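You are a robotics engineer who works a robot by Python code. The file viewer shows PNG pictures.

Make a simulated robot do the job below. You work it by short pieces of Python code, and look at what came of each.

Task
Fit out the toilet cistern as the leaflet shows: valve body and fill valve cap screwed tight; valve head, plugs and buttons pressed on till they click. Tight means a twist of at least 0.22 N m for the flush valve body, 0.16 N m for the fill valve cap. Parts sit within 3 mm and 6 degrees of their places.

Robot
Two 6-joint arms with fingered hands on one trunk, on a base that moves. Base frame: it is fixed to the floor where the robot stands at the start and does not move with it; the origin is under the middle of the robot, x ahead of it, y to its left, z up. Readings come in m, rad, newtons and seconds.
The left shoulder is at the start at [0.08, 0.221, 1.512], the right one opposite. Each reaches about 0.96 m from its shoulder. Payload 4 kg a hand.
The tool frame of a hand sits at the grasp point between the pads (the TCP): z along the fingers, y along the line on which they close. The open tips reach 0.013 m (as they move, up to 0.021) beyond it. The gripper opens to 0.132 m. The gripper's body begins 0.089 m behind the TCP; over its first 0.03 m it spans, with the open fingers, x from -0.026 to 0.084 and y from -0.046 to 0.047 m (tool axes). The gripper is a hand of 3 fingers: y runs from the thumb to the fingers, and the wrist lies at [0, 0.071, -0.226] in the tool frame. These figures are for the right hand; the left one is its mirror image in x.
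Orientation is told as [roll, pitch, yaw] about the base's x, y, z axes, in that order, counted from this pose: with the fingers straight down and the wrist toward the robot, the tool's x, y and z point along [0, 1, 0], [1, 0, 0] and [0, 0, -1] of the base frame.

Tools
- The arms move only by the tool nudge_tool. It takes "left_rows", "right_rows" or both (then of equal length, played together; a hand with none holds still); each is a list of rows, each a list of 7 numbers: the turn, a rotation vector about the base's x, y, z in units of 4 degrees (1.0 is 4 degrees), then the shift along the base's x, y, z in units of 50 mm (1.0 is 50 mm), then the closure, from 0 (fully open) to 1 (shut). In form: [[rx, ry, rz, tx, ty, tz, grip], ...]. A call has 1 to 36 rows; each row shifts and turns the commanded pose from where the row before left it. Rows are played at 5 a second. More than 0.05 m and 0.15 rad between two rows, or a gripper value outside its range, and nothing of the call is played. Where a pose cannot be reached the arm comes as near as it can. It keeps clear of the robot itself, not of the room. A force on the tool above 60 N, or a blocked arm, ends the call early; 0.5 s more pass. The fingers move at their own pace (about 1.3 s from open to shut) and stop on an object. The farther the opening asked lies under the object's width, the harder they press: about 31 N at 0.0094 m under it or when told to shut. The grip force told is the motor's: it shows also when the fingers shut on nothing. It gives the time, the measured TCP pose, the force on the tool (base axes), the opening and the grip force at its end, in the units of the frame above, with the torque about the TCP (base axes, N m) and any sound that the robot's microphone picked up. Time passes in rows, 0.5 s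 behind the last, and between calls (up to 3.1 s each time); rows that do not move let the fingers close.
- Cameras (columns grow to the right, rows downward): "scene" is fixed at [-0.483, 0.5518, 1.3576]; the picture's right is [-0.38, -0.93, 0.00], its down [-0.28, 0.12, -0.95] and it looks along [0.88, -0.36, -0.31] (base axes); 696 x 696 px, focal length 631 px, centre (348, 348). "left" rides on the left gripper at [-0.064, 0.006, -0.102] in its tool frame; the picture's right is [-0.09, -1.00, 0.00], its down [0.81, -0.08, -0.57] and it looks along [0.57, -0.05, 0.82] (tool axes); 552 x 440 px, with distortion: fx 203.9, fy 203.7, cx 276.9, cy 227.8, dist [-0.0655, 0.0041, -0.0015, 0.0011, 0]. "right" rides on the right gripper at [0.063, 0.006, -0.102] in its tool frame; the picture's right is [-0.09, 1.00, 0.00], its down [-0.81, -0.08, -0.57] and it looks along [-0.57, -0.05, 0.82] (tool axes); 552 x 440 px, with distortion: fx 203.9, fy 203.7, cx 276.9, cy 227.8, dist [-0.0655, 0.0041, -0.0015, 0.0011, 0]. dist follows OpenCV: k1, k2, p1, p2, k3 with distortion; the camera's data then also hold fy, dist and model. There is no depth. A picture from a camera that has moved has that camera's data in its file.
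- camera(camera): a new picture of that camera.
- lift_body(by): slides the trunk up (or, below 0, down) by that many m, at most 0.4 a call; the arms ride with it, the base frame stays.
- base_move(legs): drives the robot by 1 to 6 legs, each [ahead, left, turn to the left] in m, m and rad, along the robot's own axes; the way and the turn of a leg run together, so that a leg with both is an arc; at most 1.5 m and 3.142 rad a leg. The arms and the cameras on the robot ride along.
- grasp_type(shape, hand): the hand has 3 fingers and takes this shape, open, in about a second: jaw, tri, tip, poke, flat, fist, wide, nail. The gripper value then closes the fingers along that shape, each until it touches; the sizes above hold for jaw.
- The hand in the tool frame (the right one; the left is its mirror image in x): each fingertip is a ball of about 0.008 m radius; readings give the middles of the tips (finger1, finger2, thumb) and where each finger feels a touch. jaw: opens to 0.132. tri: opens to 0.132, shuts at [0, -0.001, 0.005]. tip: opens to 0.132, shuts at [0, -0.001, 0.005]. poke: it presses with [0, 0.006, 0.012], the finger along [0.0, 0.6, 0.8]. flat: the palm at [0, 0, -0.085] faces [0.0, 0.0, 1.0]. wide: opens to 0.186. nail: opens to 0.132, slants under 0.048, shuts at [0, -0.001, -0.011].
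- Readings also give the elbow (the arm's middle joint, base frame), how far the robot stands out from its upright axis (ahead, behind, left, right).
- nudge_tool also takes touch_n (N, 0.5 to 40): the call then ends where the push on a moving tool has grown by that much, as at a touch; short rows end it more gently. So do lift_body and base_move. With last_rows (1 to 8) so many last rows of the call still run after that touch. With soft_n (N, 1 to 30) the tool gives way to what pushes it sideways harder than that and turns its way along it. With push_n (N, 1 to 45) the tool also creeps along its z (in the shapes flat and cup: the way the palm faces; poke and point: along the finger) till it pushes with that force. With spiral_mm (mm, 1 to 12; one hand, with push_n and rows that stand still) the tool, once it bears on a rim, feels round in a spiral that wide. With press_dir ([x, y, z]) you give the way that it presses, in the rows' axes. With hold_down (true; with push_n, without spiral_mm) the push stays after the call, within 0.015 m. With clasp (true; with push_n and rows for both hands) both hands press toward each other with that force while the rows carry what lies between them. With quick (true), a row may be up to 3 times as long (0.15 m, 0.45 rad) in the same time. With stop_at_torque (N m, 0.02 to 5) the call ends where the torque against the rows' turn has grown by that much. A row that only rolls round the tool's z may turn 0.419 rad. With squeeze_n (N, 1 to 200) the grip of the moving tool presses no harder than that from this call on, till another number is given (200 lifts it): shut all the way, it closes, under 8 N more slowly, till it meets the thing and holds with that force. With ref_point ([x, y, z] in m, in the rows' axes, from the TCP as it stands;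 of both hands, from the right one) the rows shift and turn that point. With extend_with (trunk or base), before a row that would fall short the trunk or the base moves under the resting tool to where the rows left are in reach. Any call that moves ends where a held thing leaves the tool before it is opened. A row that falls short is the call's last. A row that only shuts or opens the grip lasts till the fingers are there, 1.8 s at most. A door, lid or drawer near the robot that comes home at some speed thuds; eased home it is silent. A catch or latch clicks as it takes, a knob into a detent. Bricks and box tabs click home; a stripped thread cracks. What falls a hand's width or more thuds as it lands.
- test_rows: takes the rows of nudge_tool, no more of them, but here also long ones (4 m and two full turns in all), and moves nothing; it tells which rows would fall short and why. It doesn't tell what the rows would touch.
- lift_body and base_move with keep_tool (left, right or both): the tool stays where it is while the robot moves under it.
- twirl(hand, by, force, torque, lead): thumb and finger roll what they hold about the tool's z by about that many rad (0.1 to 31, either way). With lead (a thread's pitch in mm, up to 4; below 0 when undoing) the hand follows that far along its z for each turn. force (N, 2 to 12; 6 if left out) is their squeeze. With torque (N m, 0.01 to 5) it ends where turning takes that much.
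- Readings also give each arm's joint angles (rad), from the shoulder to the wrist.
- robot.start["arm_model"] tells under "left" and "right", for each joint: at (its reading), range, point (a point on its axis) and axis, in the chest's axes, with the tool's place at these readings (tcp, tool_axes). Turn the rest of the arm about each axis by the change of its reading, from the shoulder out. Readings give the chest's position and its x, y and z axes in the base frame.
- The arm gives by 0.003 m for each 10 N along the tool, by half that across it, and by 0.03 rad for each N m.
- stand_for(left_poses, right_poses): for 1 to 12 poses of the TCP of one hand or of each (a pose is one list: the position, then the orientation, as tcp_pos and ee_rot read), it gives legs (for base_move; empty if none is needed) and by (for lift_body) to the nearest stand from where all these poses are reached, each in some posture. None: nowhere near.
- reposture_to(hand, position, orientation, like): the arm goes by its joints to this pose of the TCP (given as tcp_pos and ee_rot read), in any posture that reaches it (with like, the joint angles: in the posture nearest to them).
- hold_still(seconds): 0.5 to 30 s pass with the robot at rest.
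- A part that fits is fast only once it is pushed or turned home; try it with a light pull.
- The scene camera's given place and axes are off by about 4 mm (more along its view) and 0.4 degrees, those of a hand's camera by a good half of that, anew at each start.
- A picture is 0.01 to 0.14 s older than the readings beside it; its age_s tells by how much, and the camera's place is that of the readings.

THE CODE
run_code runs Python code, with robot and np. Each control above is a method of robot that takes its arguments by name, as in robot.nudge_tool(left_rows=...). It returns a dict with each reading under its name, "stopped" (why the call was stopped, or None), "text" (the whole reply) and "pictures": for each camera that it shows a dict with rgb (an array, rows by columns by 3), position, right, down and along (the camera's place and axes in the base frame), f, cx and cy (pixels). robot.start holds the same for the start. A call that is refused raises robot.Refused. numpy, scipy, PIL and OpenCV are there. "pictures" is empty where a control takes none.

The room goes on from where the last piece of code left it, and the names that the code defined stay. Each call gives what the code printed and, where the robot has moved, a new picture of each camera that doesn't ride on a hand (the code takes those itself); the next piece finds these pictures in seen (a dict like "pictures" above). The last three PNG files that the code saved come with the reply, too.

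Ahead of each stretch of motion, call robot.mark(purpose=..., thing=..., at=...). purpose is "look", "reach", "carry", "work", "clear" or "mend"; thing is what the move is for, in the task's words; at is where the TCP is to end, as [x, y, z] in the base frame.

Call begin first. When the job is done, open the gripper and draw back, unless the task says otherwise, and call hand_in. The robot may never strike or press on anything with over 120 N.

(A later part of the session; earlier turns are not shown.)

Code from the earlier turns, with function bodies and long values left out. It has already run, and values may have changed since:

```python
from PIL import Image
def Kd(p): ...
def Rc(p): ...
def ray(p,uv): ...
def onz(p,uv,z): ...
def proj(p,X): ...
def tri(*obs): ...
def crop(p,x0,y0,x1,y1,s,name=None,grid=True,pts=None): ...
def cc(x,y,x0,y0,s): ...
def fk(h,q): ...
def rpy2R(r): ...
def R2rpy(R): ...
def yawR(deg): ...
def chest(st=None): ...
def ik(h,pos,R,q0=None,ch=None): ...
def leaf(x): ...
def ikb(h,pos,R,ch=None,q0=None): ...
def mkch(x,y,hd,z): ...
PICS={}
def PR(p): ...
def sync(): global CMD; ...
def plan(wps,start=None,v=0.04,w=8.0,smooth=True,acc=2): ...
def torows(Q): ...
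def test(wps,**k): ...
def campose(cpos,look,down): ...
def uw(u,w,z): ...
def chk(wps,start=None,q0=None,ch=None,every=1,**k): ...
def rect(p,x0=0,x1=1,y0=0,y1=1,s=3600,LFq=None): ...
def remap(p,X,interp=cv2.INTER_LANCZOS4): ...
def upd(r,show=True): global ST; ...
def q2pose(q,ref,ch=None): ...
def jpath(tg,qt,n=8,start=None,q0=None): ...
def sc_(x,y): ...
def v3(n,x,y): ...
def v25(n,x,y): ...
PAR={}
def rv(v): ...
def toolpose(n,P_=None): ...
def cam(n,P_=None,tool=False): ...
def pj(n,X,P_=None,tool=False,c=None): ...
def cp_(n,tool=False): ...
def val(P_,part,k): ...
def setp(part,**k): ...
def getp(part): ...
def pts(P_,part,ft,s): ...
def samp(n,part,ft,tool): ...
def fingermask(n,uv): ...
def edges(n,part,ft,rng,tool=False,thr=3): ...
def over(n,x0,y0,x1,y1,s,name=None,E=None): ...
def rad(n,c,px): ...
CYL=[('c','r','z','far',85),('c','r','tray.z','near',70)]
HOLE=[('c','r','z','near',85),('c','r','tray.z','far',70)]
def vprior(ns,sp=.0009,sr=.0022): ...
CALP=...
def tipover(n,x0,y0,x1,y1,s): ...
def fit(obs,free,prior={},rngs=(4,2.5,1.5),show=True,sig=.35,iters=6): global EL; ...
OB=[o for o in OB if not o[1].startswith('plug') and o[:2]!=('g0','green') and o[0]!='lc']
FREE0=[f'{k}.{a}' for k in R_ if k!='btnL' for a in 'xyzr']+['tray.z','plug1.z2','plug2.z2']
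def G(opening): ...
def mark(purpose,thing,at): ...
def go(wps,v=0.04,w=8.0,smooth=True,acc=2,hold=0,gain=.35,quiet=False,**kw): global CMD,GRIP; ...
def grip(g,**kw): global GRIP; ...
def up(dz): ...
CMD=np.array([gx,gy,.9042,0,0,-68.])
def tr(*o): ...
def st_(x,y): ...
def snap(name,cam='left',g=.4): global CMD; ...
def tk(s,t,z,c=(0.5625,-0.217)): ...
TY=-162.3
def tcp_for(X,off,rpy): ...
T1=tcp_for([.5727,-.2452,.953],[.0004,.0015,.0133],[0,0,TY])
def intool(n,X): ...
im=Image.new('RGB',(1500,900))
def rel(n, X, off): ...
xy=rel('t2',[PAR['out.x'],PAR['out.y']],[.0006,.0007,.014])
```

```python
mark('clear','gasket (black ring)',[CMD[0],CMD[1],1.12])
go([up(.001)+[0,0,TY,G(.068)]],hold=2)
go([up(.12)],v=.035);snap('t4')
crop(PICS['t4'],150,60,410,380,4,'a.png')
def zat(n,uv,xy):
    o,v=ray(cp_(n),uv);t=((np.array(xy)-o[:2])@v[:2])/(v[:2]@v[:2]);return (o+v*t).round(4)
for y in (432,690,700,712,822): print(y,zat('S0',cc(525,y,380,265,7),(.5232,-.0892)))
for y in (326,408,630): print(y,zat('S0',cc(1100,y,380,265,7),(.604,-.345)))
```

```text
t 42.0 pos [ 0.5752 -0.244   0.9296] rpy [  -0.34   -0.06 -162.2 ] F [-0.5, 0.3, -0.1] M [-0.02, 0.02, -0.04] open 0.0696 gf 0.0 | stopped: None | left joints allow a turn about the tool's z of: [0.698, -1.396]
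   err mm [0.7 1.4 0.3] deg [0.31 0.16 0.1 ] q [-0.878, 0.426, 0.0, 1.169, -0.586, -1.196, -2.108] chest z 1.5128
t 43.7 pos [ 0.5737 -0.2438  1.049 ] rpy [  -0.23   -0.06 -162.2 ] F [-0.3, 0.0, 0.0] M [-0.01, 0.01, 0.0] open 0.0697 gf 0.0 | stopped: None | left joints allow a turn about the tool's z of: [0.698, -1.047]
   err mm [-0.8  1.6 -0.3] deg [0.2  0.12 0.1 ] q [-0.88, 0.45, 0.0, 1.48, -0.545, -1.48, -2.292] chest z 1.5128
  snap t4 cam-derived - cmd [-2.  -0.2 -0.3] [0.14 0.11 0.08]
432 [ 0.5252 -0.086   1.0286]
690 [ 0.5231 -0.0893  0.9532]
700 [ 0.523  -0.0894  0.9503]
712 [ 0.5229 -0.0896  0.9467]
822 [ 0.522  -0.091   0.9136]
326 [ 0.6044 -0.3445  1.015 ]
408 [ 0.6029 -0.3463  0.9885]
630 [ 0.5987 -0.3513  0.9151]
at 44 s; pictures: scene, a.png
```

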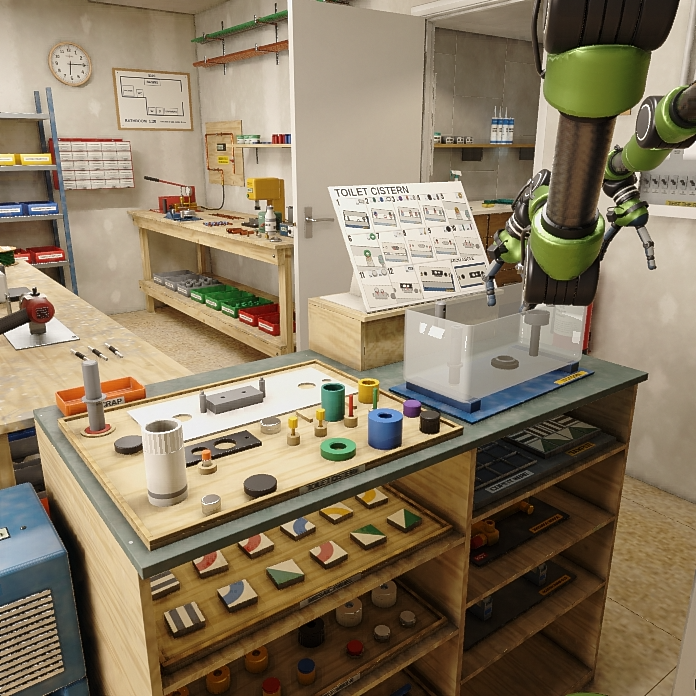

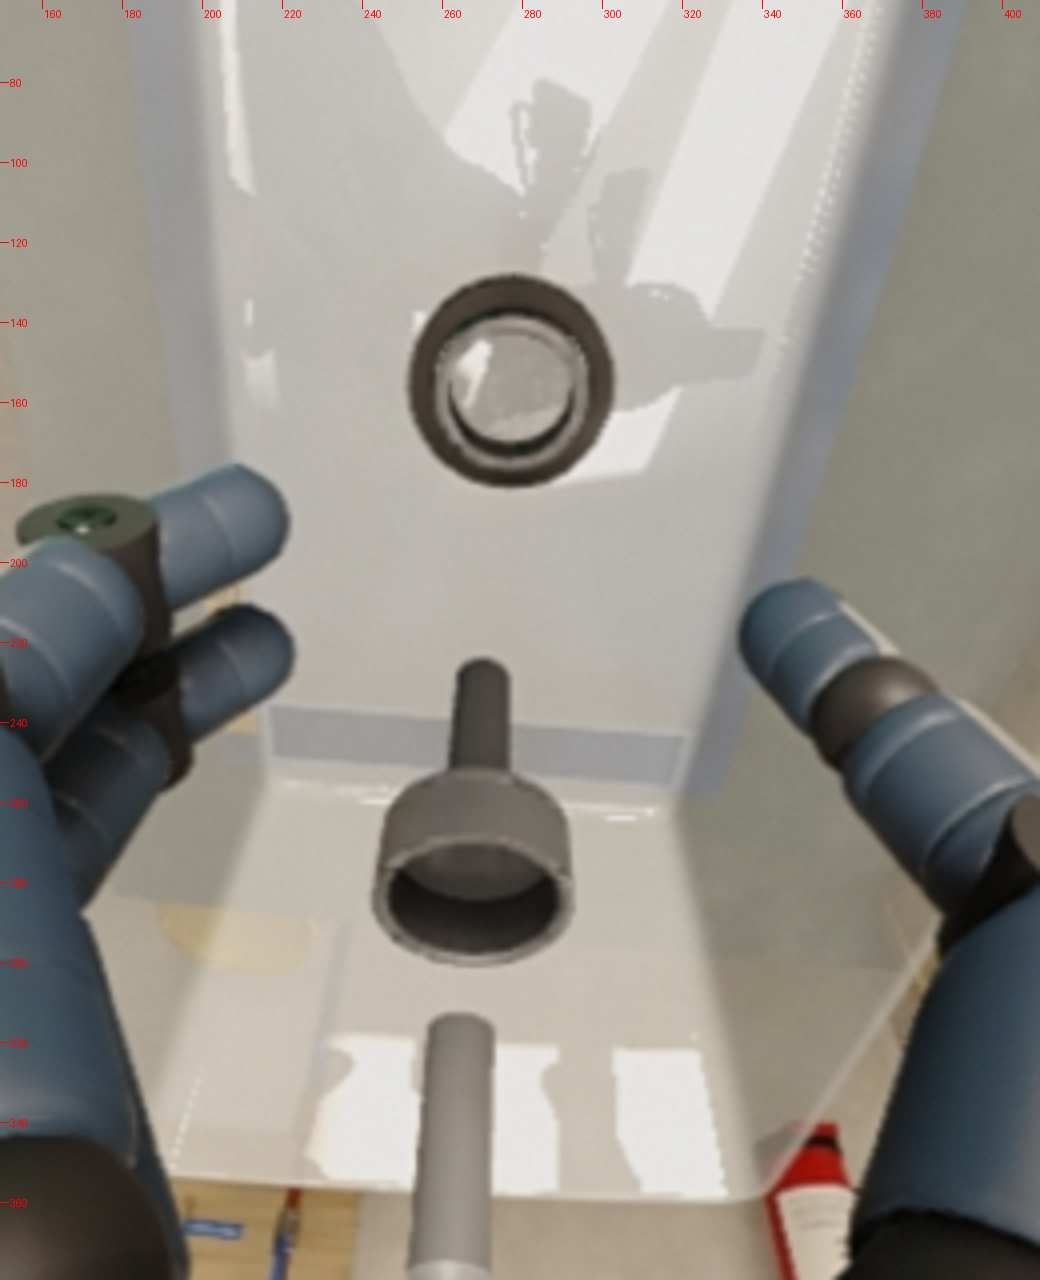

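```python
setp('cup',x=.604,y=-.345,z=1.014,z0=.989,r=.027,ri=.023,rs=.009)
setp('pipe',x=.5232,y=-.0892,z=1.028,r=.010,ri=.007,zc=.953,rc=.015)
setp('postR',x=.6191,y=-.391,z=1.084,r=.009,z0=1.03);setp('postL',x=.5073,y=-.0404,z=1.084,r=.009,z0=1.062)
setp('gk',x=.5735,y=-.246,z=.922,r=.0288)
PICS['t0']['mask']=[[tuple(q) for q in pj('t0',pts(PAR,'hg',('c',.031,.008),np.linspace(0,6.28,30)),tool=True)]]
OB2=[('t4','cup',[('c','r','z','far',85),('c','r','z0',(20,75)),('c','r','z0',(-75,-20)),('l','r','z','z0'),('l','rs',.92,.97)]),
 ('t0','cup',[('c','r','z','far',85),('l','r','z','z0'),('l','rs',.92,.97)]),
 ('S0','cup',[('c','r','z','far',85),('c','r','z0',(25,75)),('c','r','z0',(-75,-25)),('l','r','z','z0'),('l','rs',.92,.98)]),
 ('t1','cup',[('c','r','z','far',70)]),
 ('S0','pipe',[('l','r',.96,1.02)]),
 ('S0','postR',[('l','r',1.035,1.075)]),('t4','postR',[('l','r',1.035,1.075)]),('t1','postR',[('l','r',1.035,1.075)]),('t0','postR',[('l','r',1.035,1.075)]),
 ('S0','postL',[('l','r',1.06,1.08)]),('t0','postL',[('l','r',1.05,1.08)]),
 ('t4','gk',[('c','r','z','far',85),('c','r','tank.z','near',85)]),
 ('t2','out',[('c','r','z','far',80),('c','r','tank.z','near',30)]),('t1','out',[('c','r','z','far',85),('c','r','tank.z','near',85)]),('S0','out',[('c','r','tank.z','near',85),('l','r','z','z0')]),
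 ('t0','purple',[('c','r','z','far',85)]),('t0','yellow',CYL),('t0','lh2',[('c','r','z','all')]),('t0','lH2',[('c','r','z','all')]),('g2','gasket',CYL),('g2','plug2',[('c','r','z','far',60)]),('g2','bzL',HOLE),('g2','bzS',HOLE)]
PICS['t0b']=dict(PICS['t0']);PICS['t0b'].pop('mask')
PAR['tank.z']=.914
OB2m=OB2
E,res=fit(OB+OB2m,FREE0+['cup.'+k for k in 'x y z z0 r rs'.split()]+['pipe.r']+[f'{p}.{k}' for p in('postL','postR','out') for k in 'xyr']+['out.z','gk.x','gk.y','gk.z'],{**CALP,**vprior('s0 s1 s2 g0 g1 g2 t0 t1 t2 t4'.split(),.0008),'tray.z':(.8902,.0005),'tank.z':(.9143,.0005),'gk.r':(.0288,.0001),'pipe.x':(.5232,.002),'pipe.y':(-.0892,.002)},rngs=(3,2,1.5))
fit([('t0b','pipe',[('c','r','z','far',90)]),('S0','pipe',[('l','r',.96,1.02)])],['pipe.x','pipe.y','pipe.r'],rngs=(2,1.5))
im=Image.new('RGB',(1600,1000));im.paste(over('t0b',255,170,295,210,12),(0,0));im.paste(over('S0',425,290,475,395,9),(500,0));im.paste(over('t4',230,210,310,320,8,E=E),(960,0));im.save('a.png')
```

```text
rms 0.25 n 2589
  blue x=0.3776(0.4) y=0.1312(0.5) z=0.9395(0.5) r=0.0287(0.1)
  green x=0.3711(0.4) y=0.2171(0.5) z=0.9028(0.6) r=0.0290(0.2)
  teal x=0.5063(0.5) y=0.1744(0.4) z=0.9481(0.8) r=0.0218(0.2)
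  yellow x=0.5573(0.5) y=0.0809(0.4) z=0.9268(0.7) r=0.0205(0.2)
  purple x=0.4628(0.5) y=0.0351(0.5) z=0.9120(0.6) r=0.0160(0.2)
  black x=0.3914(0.5) y=0.0384(0.6) z=0.9190(0.8) r=0.0175(0.2)
  gasket x=0.3797(0.4) y=0.3648(0.4) z=0.8979(0.5) r=0.0289(0.1)
  plug1 x=0.5099(0.7) y=0.5275(0.6) z=0.9042(0.7) r=0.0235(0.2) z2=0.8942(0.7)
  plug2 x=0.3026(0.4) y=0.3636(0.5) z=0.9042(0.6) r=0.0238(0.1) z2=0.8956(0.7)
  lH1 x=0.5981(0.5) y=0.4328(0.5) z=0.8939(0.6) r=0.0187(0.1)
  lH2 x=0.6658(0.6) y=0.1718(0.4) z=0.8943(0.6) r=0.0187(0.1)
  lh1 x=0.5854(0.6) y=0.4810(0.8) z=0.8947(1.2) r=0.0102(0.2)
  lh2 x=0.6784(0.7) y=0.1236(0.5) z=0.8943(0.8) r=0.0103(0.1)
  bzL x=0.4582(0.4) y=0.3824(0.4) z=0.8968(0.6) r=0.0186(0.1)
  bzS x=0.4480(0.5) y=0.4252(0.5) z=0.8969(0.7) r=0.0136(0.1)
  tray z=0.8901(0.4)
  cup x=0.6043(0.8) y=-0.3454(0.9) z=1.0137(0.7) z0=0.9900(0.8) r=0.0262(0.2) rs=0.0097(0.2)
  pipe r=0.0106(0.3) x=0.5229(1.7) y=-0.0897(1.2)
  postL x=0.5071(0.6) y=-0.0416(0.7) r=0.0100(0.2)
  postR x=0.6199(0.9) y=-0.3936(1.2) r=0.0098(0.1)
  out x=0.5731(0.7) y=-0.2465(0.6) r=0.0210(0.2) z=0.9272(1.0)
  gk x=0.5723(0.7) y=-0.2455(0.7) z=0.9206(1.0) r=0.0288(0.1)
  ex 0=-0.0013(0.5) 1=0.0016(0.5) 2=-0.0005(0.5) 3=0.0003(1.3) 4=0.0030(1.4) 5=0.0000(1.4)
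  sc 0=-0.0029(1.7) 1=-0.0023(1.5) 2=0.0036(1.9) 3=-0.0003(0.9) 4=-0.0002(1.6) 5=0.0018(1.4)
  tank z=0.9143(0.4)
rms 0.23 n 35
  pipe x=0.5229(0.3) y=-0.0900(0.4) r=0.0109(0.3)
at 44 s; pictures: a.png
```

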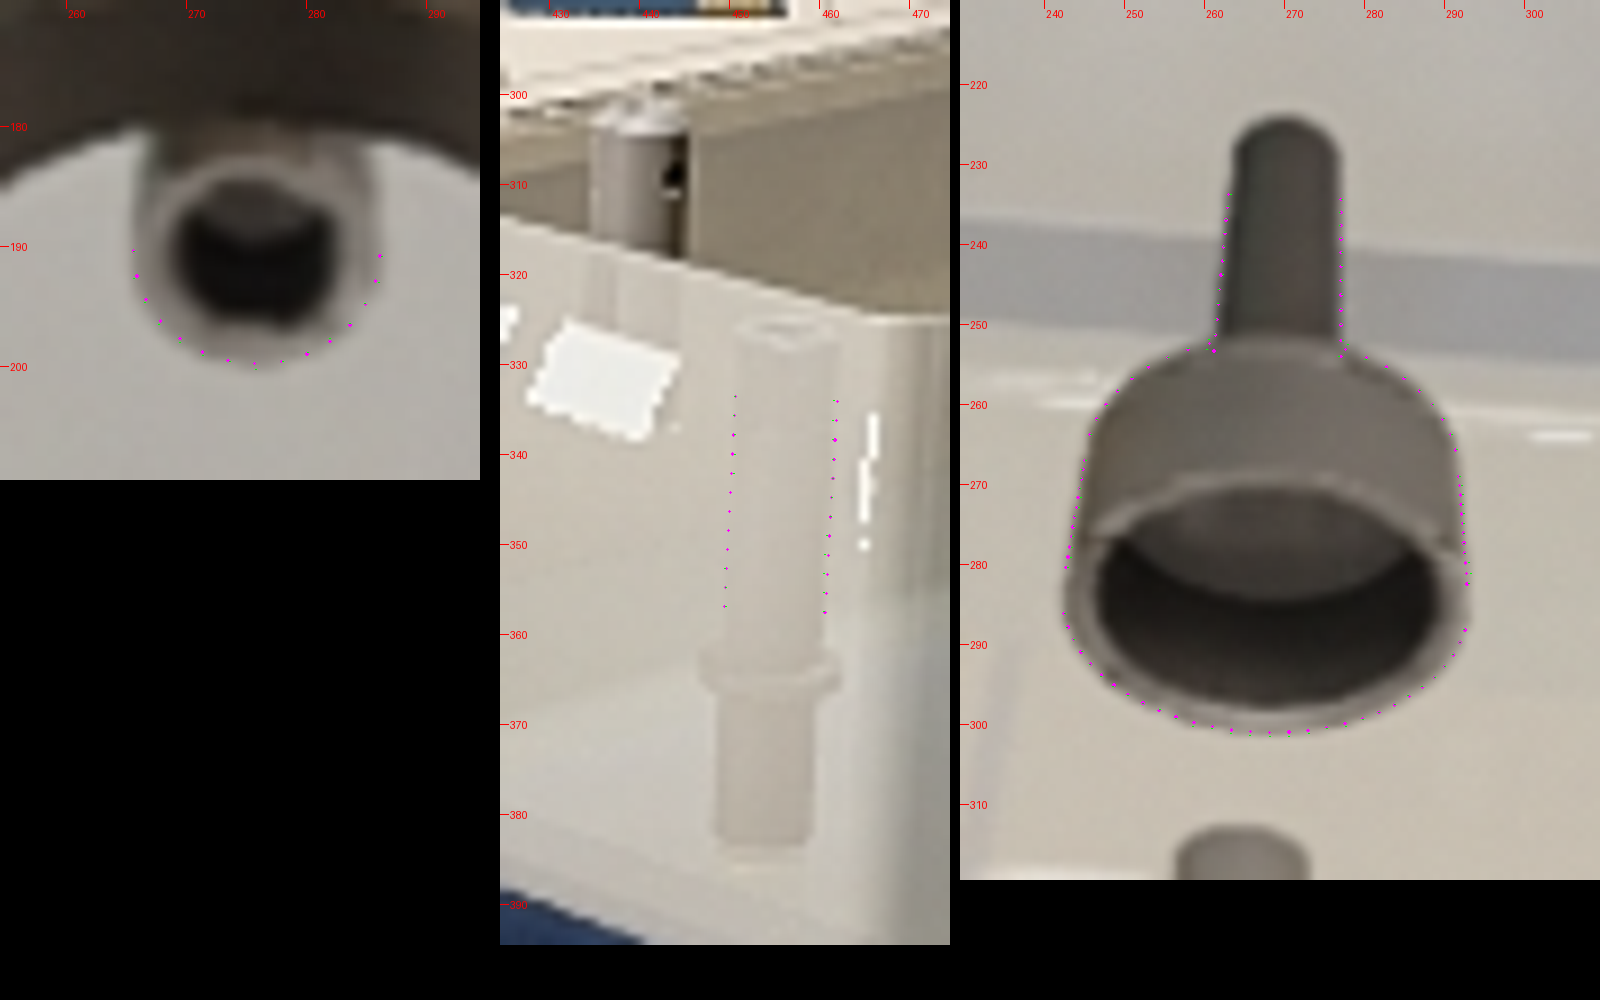

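```python
def run(wps,**k):
    rows=torows(plan(wps,**{a:k[a] for a in ('v','w') if a in k}))
    if len(rows)>36: rows=torows(plan(wps,v=.1,w=20))
    t=robot.test_rows(left_rows=rows)['text']
    if not t.startswith('every'): print(t);raise RuntimeError('not in reach')
    return go(wps,**k)
def XY(k): return [PAR[k+'.x'],PAR[k+'.y']]
def ghold(R,shape='jaw'):
    # where a cylinder of radius R comes to lie (tool y) in the jaw
    return ((R+.0078)-np.sqrt((R+.0078)**2-.012**2))/2
yw=-105;T1=tcp_for(XY('teal')+[.934],[0,.001,.005],[0,0,yw])
mark('reach','green basket',T1)
g=G(.060)
run([[.565,-.22,1.115,0,0,TY,g],[.515,-.02,1.12,0,0,-150,g],T1[:2]+[1.04,0,0,yw,g],T1[:2]+[.985,0,0,yw,g],T1+[g]])
snap('b0')
grip(1.0,squeeze_n=12);snap('b1')
im=Image.new('RGB',(1400,1400));im.paste(crop(PICS['b0'],140,120,420,260,5),(0,0));im.paste(crop(PICS['b1'],140,120,420,260,5),(0,700));im.save('a.png')
```

```text
t 47.9 pos [0.5081 0.1772 0.9412] rpy [  -0.06    0.06 -104.79] F [0.4, 0.5, -0.5] M [0.0, 0.03, -0.02] open 0.0609 gf 0.1 | stopped: None | left joints allow a turn about the tool's z of: [0.873, -0.873]
   err mm [1.6 1.8 2.2] deg [0.07 0.04 0.21] q [-0.103, 0.11, 0.0, 1.639, -0.634, -1.449, -2.005] chest z 1.5136
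  snap b0 cam-derived - cmd [1.5 1.8 1.5] [0.02 0.06 0.27]
t 49.7 pos [0.5086 0.1769 0.9411] rpy [  -0.06    0.06 -104.79] F [-0.2, -0.2, 0.1] M [0.01, -0.01, -0.02] open 0.036 gf 12.5 | stopped: None | left joints allow a turn about the tool's z of: [0.873, -0.873]
   touch [[-0.0091, 0.0213, 0.0053], [0.0077, 0.0212, 0.0048], [0.0006, -0.0201, 0.0035]]
   tips [[-0.0118, 0.0258, 0.0053], [0.0119, 0.0261, 0.0052], [0.0, -0.0261, 0.0037]]
  snap b1 cam-derived - cmd [1.3 0.8 0.8] [0.03 0.04 0.23]
at 50 s; pictures: scene, a.png
```

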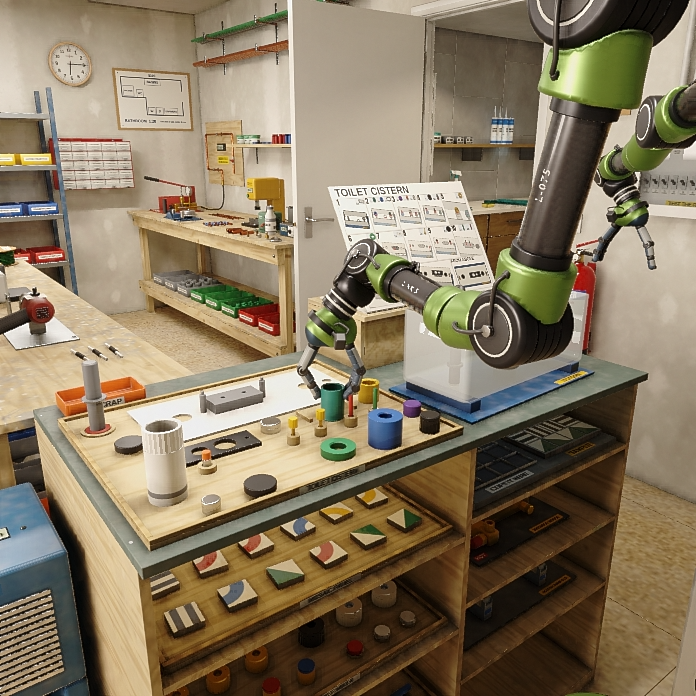

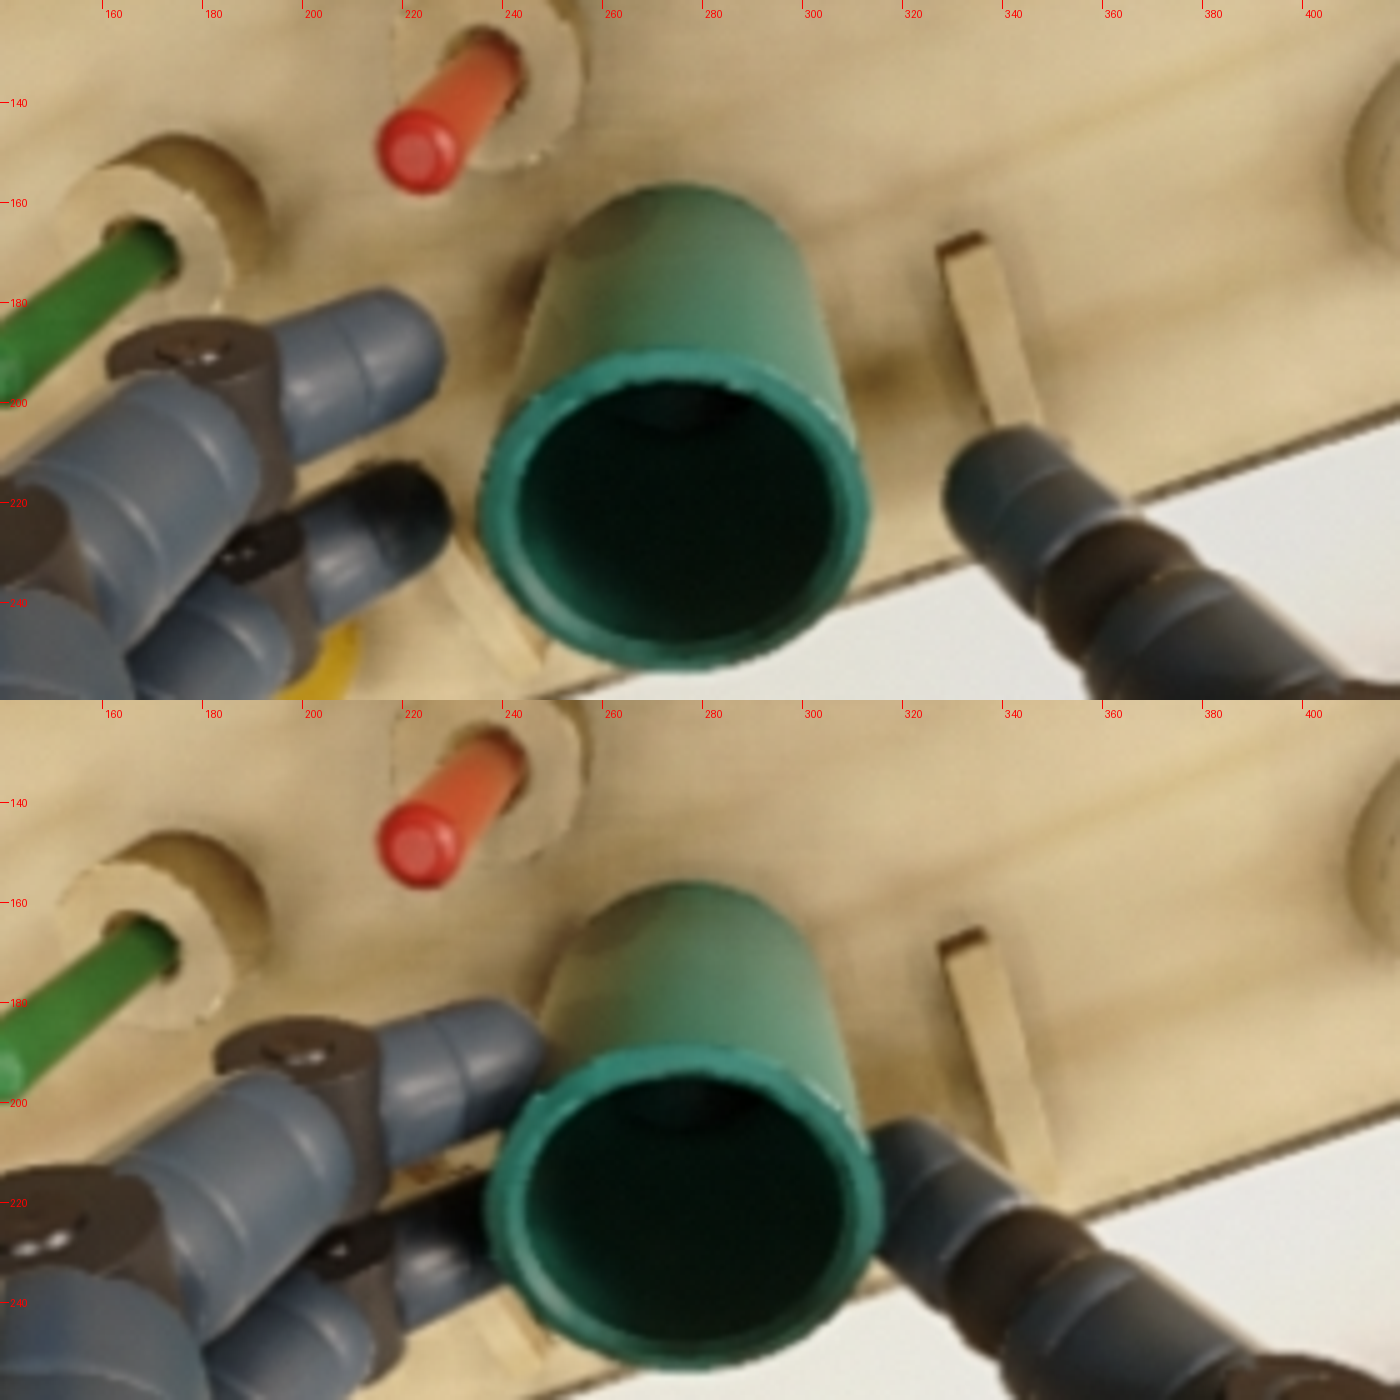

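```python
setp('ht',x=0,y=.001,z=-.007,h=.058,r=.0218,tx=0,ty=0,zp=.005)
HT=[('c','r','z','far',70),('c','r','z+h','near',65),('l','r','z+.025','z+h')]
fit([('b1','ht',HT,True)],['ht.x','ht.y','ht.z'],{'ht.r':(.0219,.0001),'ht.h':(.058,.0005),'ht.tx':(0,.02),'ht.ty':(0,.02)},rngs=(3,2,1.5))
def hp(part,z): return pts(PAR,part,('c',0,z),np.array([0.]))[0]
off=hp('ht','z+h');print(off)
T1=tcp_for(XY('cup')+[1.034],off,[0,0,TY]);mark('carry','green basket',T1[:2]+[1.044])
run([up(.07),[.505,.13,1.11,0,0,-135],[.515,.02,1.155,0,0,TY],[.535,-.12,1.155,0,0,TY],T1[:2]+[1.125,0,0,TY],T1]);snap('b2')
crop(PICS['b2'],190,100,370,280,7,'a.png',pts=np.vstack([pj('b2',pts(PAR,'cup',('c','r',z),np.linspace(0,6.28,60))) for z in ('z','z0')]))
```

```text
rms 0.23 n 86
  ht x=-0.0018(0.7) y=0.0016(0.2) z=-0.0096(0.8) r=0.0219(0.1) h=0.0578(0.5) tx=0.0154(5.3) ty=0.0198(13.8)
[-0.001   0.001   0.0482]
t 54.8 pos [ 0.6055 -0.3474  1.0834] rpy [  -0.11   -0.11 -162.09] F [0.3, 0.5, -0.7] M [0.01, -0.02, 0.0] open 0.036 gf 12.0 | stopped: None | left joints allow a turn about the tool's z of: [0.698, -1.047]
   touch [[-0.0086, 0.0215, 0.005], [0.0082, 0.0208, 0.005], [-0.0003, -0.0199, 0.0039]]
   err mm [-0.  -1.4  1.2] deg [0.07 0.14 0.21] q [-0.983, 0.731, 0.0, 1.103, -0.588, -1.449, -2.154] chest z 1.5131
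  snap b2 cam-derived - cmd [-0.9 -0.8  1.4] [0.18 0.16 0.  ]
at 55 s; pictures: scene, a.png
```

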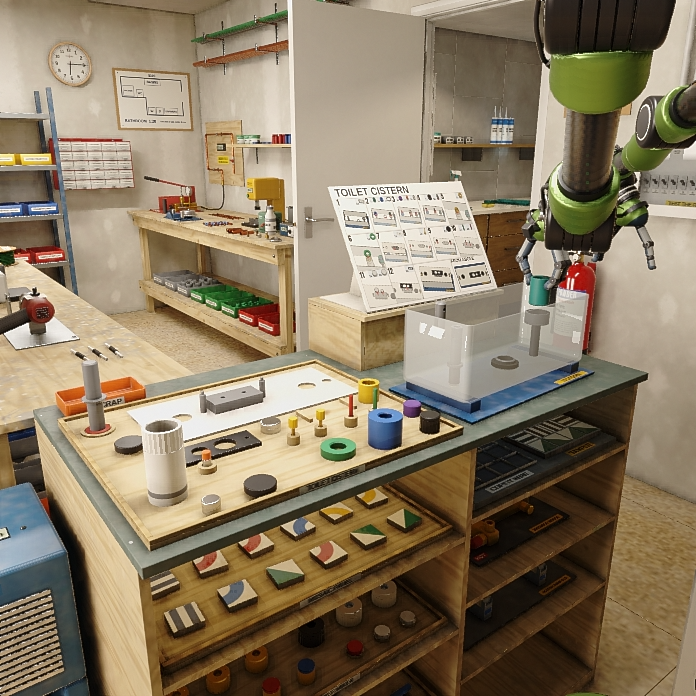

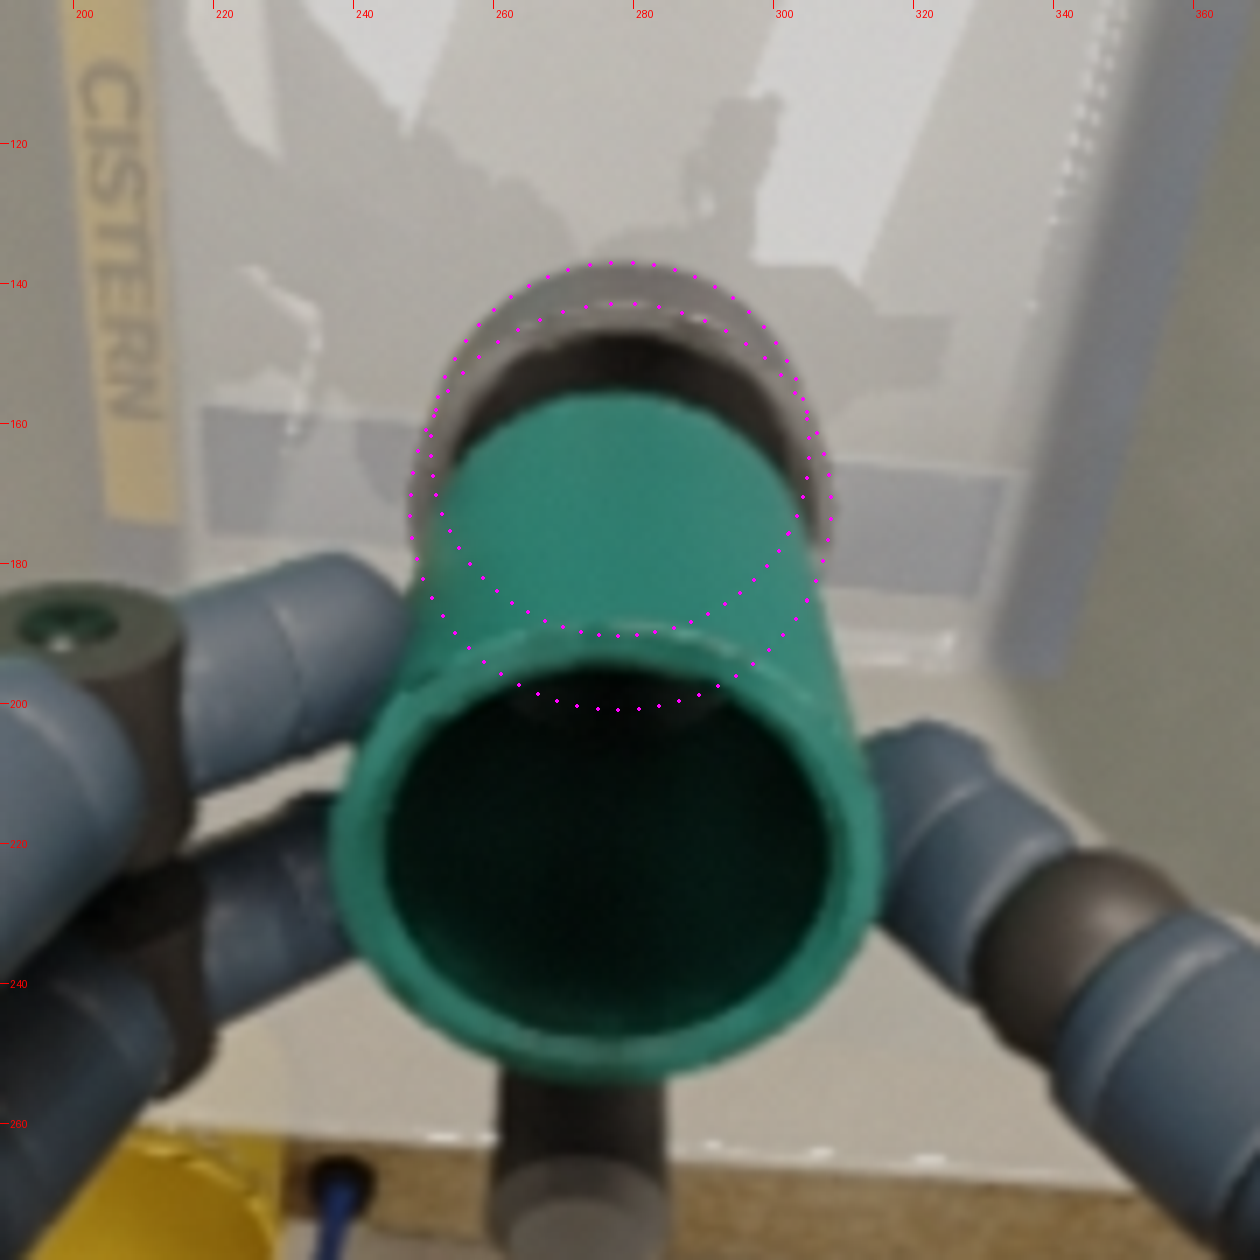

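```python
fit([('b2','ht',HT,True)],['ht.x','ht.y','ht.r'],{'ht.z':(-.0075,.0004),'ht.h':(.058,.0004),'ht.tx':(0,.02),'ht.ty':(0,.01)},rngs=(2,1.5))
fit([('b2','cup',[('c','r','z0','near',75),('l','r','z','z0')])],[],vprior(['b2'],.0008,.001),rngs=(2,1.5))
off=hp('ht','z+h');print(off,intool('b2',XY('cup')+[1.0137]))
xy=rel('b2',XY('cup'),off);print(xy,CMD)
go([xy+[CMD[2]-.012],xy+[1.036]],v=.005,acc=0,smooth=False,touch_n=3);snap('b3')
crop(PICS['b3'],190,100,370,280,6,'a.png')
```

```text
rms 0.18 n 85
  ht x=0.0001(0.3) y=0.0014(0.1) r=0.0222(0.2) z=-0.0076(0.4) h=0.0581(0.4) tx=0.0127(5.0) ty=-0.0049(8.2)
rms 0.26 n 61
  v.b2 0=-0.0000(0.2) 1=-0.0003(0.2) 2=-0.0005(0.7) 3=-0.0000(1.0) 4=0.0000(1.0) 5=0.0000(1.0)
[-0.0001  0.0009  0.0505] [-0.0014  0.0001  0.0689]
[np.float64(0.6055288049134775), np.float64(-0.3448592472185685)] [   0.6052   -0.3463    1.0828    0.        0.     -162.3   ]
t 57.3 pos [ 0.6054 -0.3451  1.0447] rpy [  -0.11   -0.23 -162.09] F [0.1, -0.2, 0.9] M [0.02, 0.01, 0.03] open 0.036 gf 12.2 | stopped: stopped in row 10 (left hand): the force on the tool changed by as much as was asked; the commanded pose now lies on the row's line, as far along as the tool got | left joints allow a turn about the tool's z of: [0.698, -0.873] stopped in row 10 (left hand): the force on the tool changed by as much as was asked; the commanded pose now lies on the row's line, as far along as the tool got
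   touch [[-0.0089, 0.0205, 0.0055], [0.0085, 0.0217, 0.0048], [-0.0006, -0.0203, 0.0038]]
  snap b3 cam-derived - cmd [ 1.3 -0.7  0. ] [0.08 0.22 0.07]
at 57 s; pictures: scene, a.png
```

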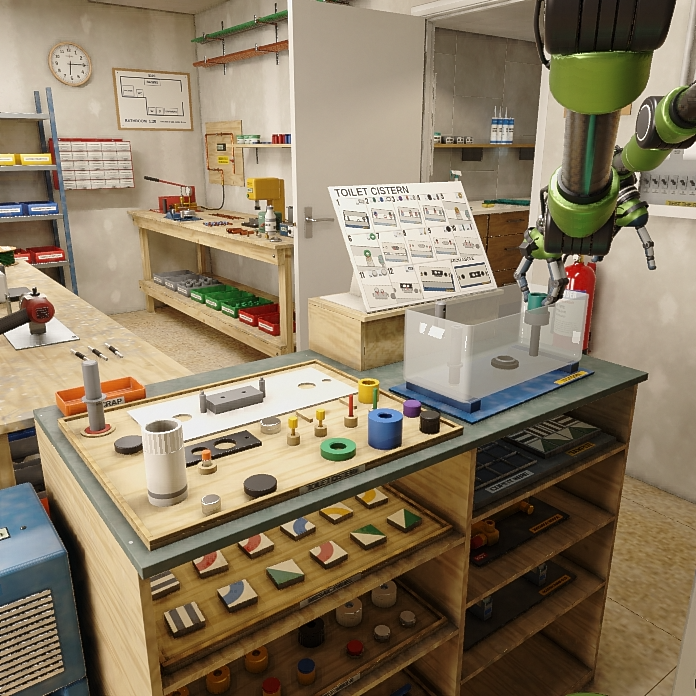

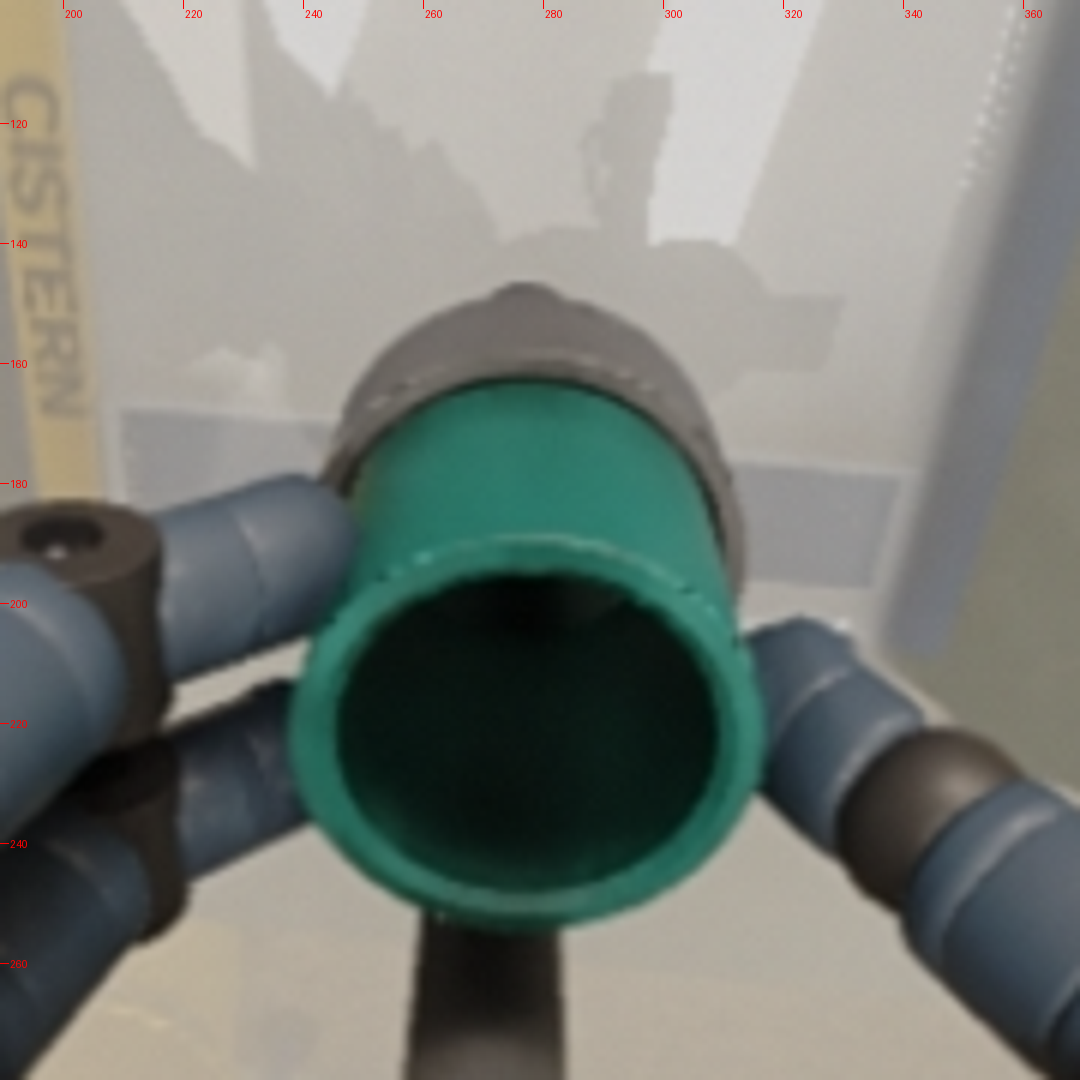

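```python
mark('clear','green basket',up(.07))
go([up(.0005)+[0,0,TY,G(.058)]],hold=2)
yw=-115;T1=tcp_for(XY('blue')+[.930],[0,.001,.005],[0,0,yw]);g=G(.074)
mark('reach','blue float',T1)
run([up(.06)+[0,0,TY,G(.06)],[.56,-.21,1.115,0,0,TY,g],[.535,-.128,1.11,0,0,TY,g]]);snap('f0')
run([[.50,-.02,1.115,0,0,-152,g],[.41,.11,1.07,0,0,-125,g],T1[:2]+[.985,0,0,yw,g],T1+[g]]);snap('f1')
crop(PICS['f0'],150,0,410,330,4,'a.png');crop(PICS['f1'],100,80,460,330,4,'b.png')
```

```text
t 58.9 pos [ 0.6049 -0.3455  1.0451] rpy [  -0.11   -0.11 -162.09] F [-0.7, -0.1, 0.0] M [-0.04, 0.02, 0.05] open 0.0583 gf 0.1 | stopped: None | left joints allow a turn about the tool's z of: [0.698, -0.873]
   err mm [-1.2 -0.4 -0.1] deg [0.07 0.14 0.21] q [-0.981, 0.712, 0.0, 1.025, -0.597, -1.368, -2.101] chest z 1.5131
t 61.4 pos [ 0.5329 -0.128   1.1107] rpy [  -0.06   -0.11 -162.32] F [-0.2, 0.6, -0.6] M [0.01, -0.01, 0.02] open 0.0733 gf 0.1 | stopped: None | left joints allow a turn about the tool's z of: [0.524, -0.698]
   err mm [-2.1  0.   0.7] deg [ 0.02  0.13 -0.02] q [-0.712, 0.279, 0.0, 1.936, -0.459, -1.656, -2.555] chest z 1.5124
  snap f0 cam-derived - cmd [-1.   1.4  0.1] [ 0.01  0.1  -0.09]
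t 64.6 pos [0.3777 0.1322 0.9363] rpy [  -0.4    -0.11 -114.82] F [-0.4, 0.1, 0.5] M [0.0, 0.01, -0.01] open 0.0735 gf 0.0 | stopped: None | left joints allow a turn about the tool's z of: [0.698, -0.873]
   err mm [-0.3  0.1  1.3] deg [0.07 0.41 0.18] q [-0.166, -0.276, 0.0, 2.018, -0.6, -1.382, -2.098] chest z 1.5138
  snap f1 cam-derived - cmd [-1.3  0.3  0.2] [0.15 0.35 0.08]
at 65 s; pictures: scene, a.png, b.png
```

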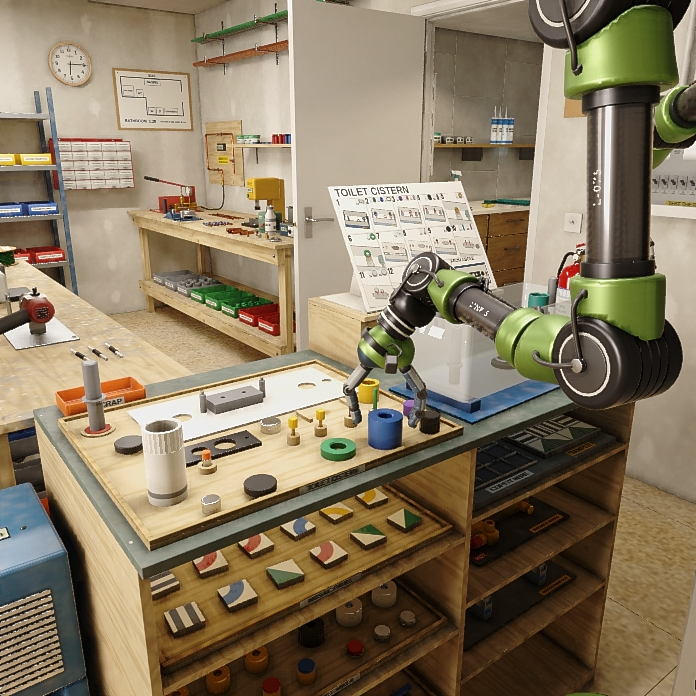

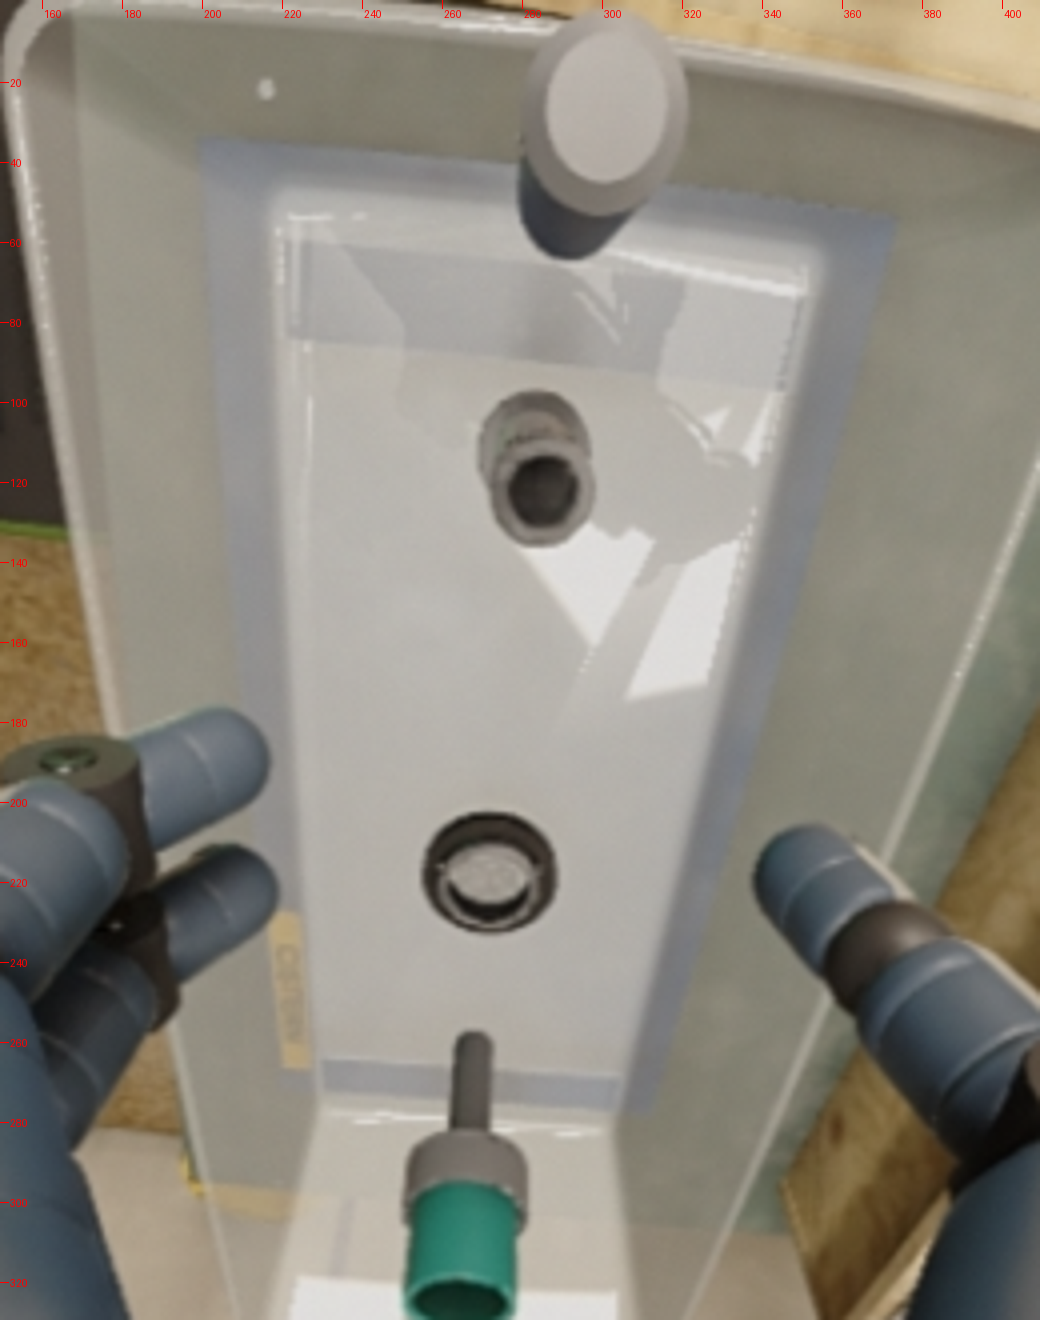

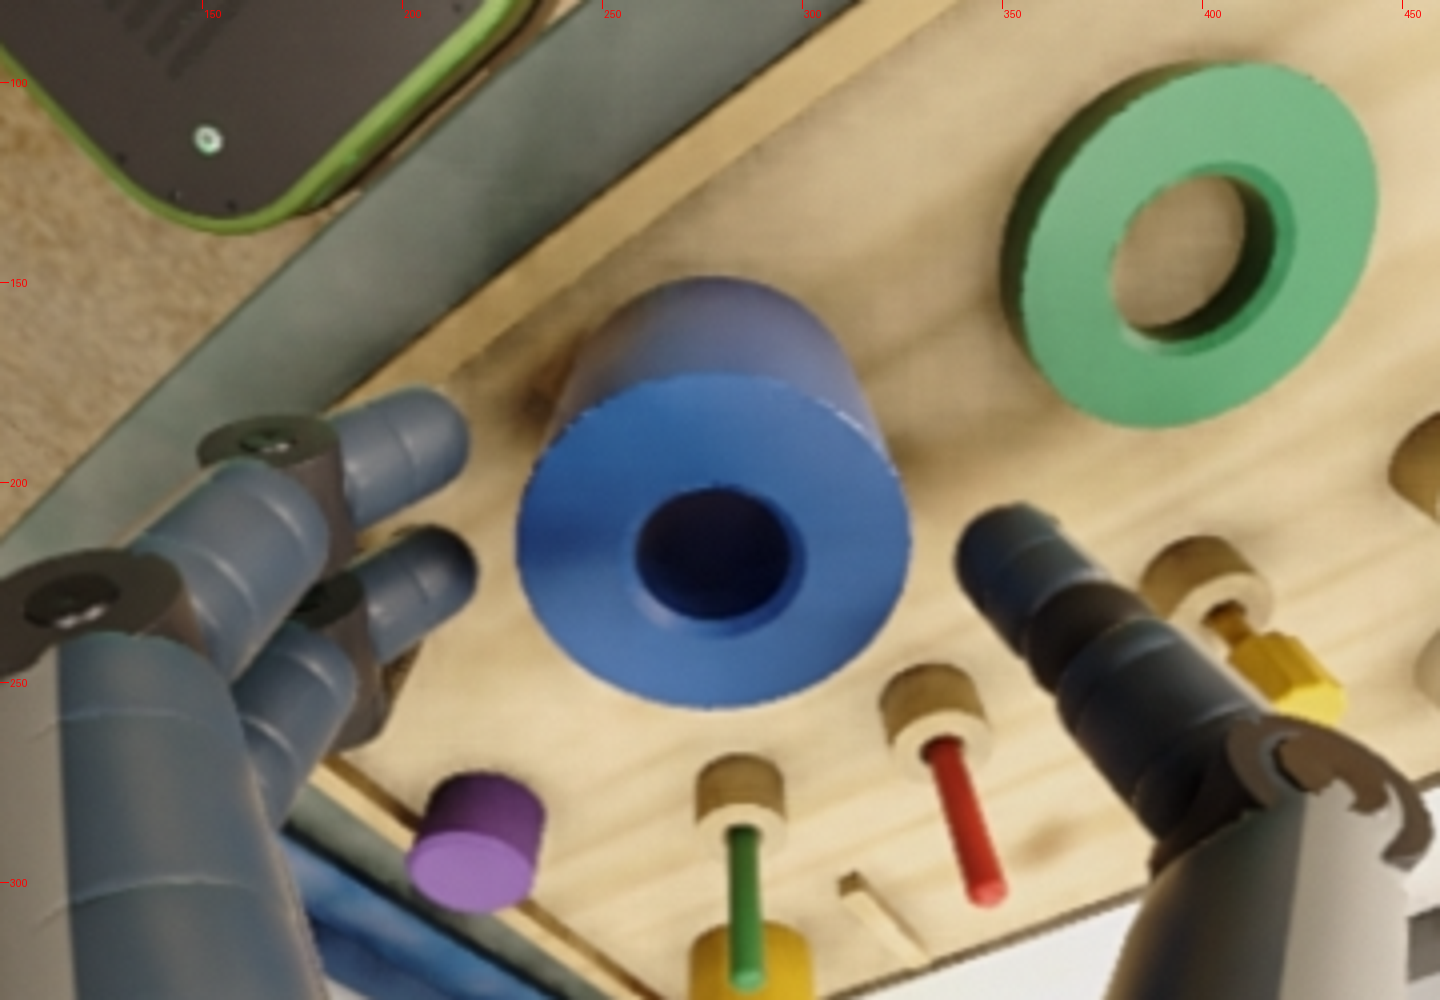

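```python
grip(1.0,squeeze_n=12);snap('f2')
PAR['pipe.z']=1.028
OB3=[('f0','pipe',[('c','r','z','far',100),('c','ri','z','all')]),('t0b','pipe',[('c','r','z','far',90)]),('S0','pipe',[('l','r',.96,1.02)]),
 ('f0','gk',[('c','r','z','far',85),('c','r','tank.z','near',85)]),('f0','postL',[('c','r',1.081,'far',80),('c','rt','z','all')]),('f0','cup',[('l','r','z','z0'),('l','rs',.92,.97)])]
PAR['postL.rt']=.007
for i in range(6): PAR[f'v.t0b.{i}']=PAR[f'v.t0.{i}']
fit(OB3,['pipe.'+k for k in 'x y r ri'.split()]+['postL.rt'],{**vprior(['f0'],.0008),'pipe.z':(1.028,.001),'postL.z':(1.084,.001),'postL.x':(PAR['postL.x'],.0006),'postL.y':(PAR['postL.y'],.0006)},rngs=(3,2,1.5))
setp('hb',x=0,y=.001,z=-.004,h=.0496,r=.0288,tx=0,ty=0,zp=.005)
HB=[('c','r','z','far',70),('c','r','z+h','near',55)]
zt=toolpose('f2')[0][2]
fit([('f2','hb',HB,True)],['hb.x','hb.y','hb.r'],{'hb.z':(zt-.9398,.0005),'hb.h':(.0497,.0004),'hb.tx':(0,.02),'hb.ty':(0,.01)},rngs=(3,2,1.5))
im=Image.new('RGB',(1600,1000));im.paste(over('f2',210,130,340,270,7),(0,0));im.paste(crop(PICS['f0'],265,90,305,145,16,pts=np.vstack([pj('f0',pts(PAR,'pipe',('c',r,z),np.linspace(0,6.28,40))) for r,z in (('r','z'),('ri','z'),('rc','zc'))])),(920,0));im.save('a.png')
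```

```text
t 66.2 pos [0.3777 0.1322 0.9363] rpy [  -0.23   -0.06 -114.99] F [0.1, 1.1, -0.1] M [0.01, -0.02, 0.02] open 0.0496 gf 12.1 | stopped: None | left joints allow a turn about the tool's z of: [0.698, -0.873]
   touch [[-0.0089, 0.0285, 0.0057], [0.0087, 0.0295, 0.005], [0.0, -0.0265, 0.0036]]
   tips [[-0.0119, 0.0332, 0.0054], [0.0124, 0.0336, 0.0056], [0.0007, -0.0323, 0.0046]]
  snap f2 cam-derived - cmd [-0.9  0.3  0.2] [0.16 0.33 0.05]
rms 0.33 n 195
  pipe x=0.5227(0.3) y=-0.0885(0.3) r=0.0109(0.2) ri=0.0070(0.1) z=1.0281(0.9)
  postL rt=0.0074(0.2) z=1.0838(0.8) x=0.5063(0.3) y=-0.0423(0.4)
  v.f0 0=-0.0007(0.3) 1=-0.0008(0.4) 2=0.0001(0.6) 3=-0.0002(1.8) 4=0.0019(1.7) 5=-0.0002(1.1)
rms 0.13 n 86
  hb x=-0.0006(0.4) y=0.0012(0.2) r=0.0282(0.2) z=-0.0046(0.5) h=0.0497(0.4) tx=0.0105(7.3) ty=0.0004(10.0)
at 66 s; pictures: scene, a.png
```

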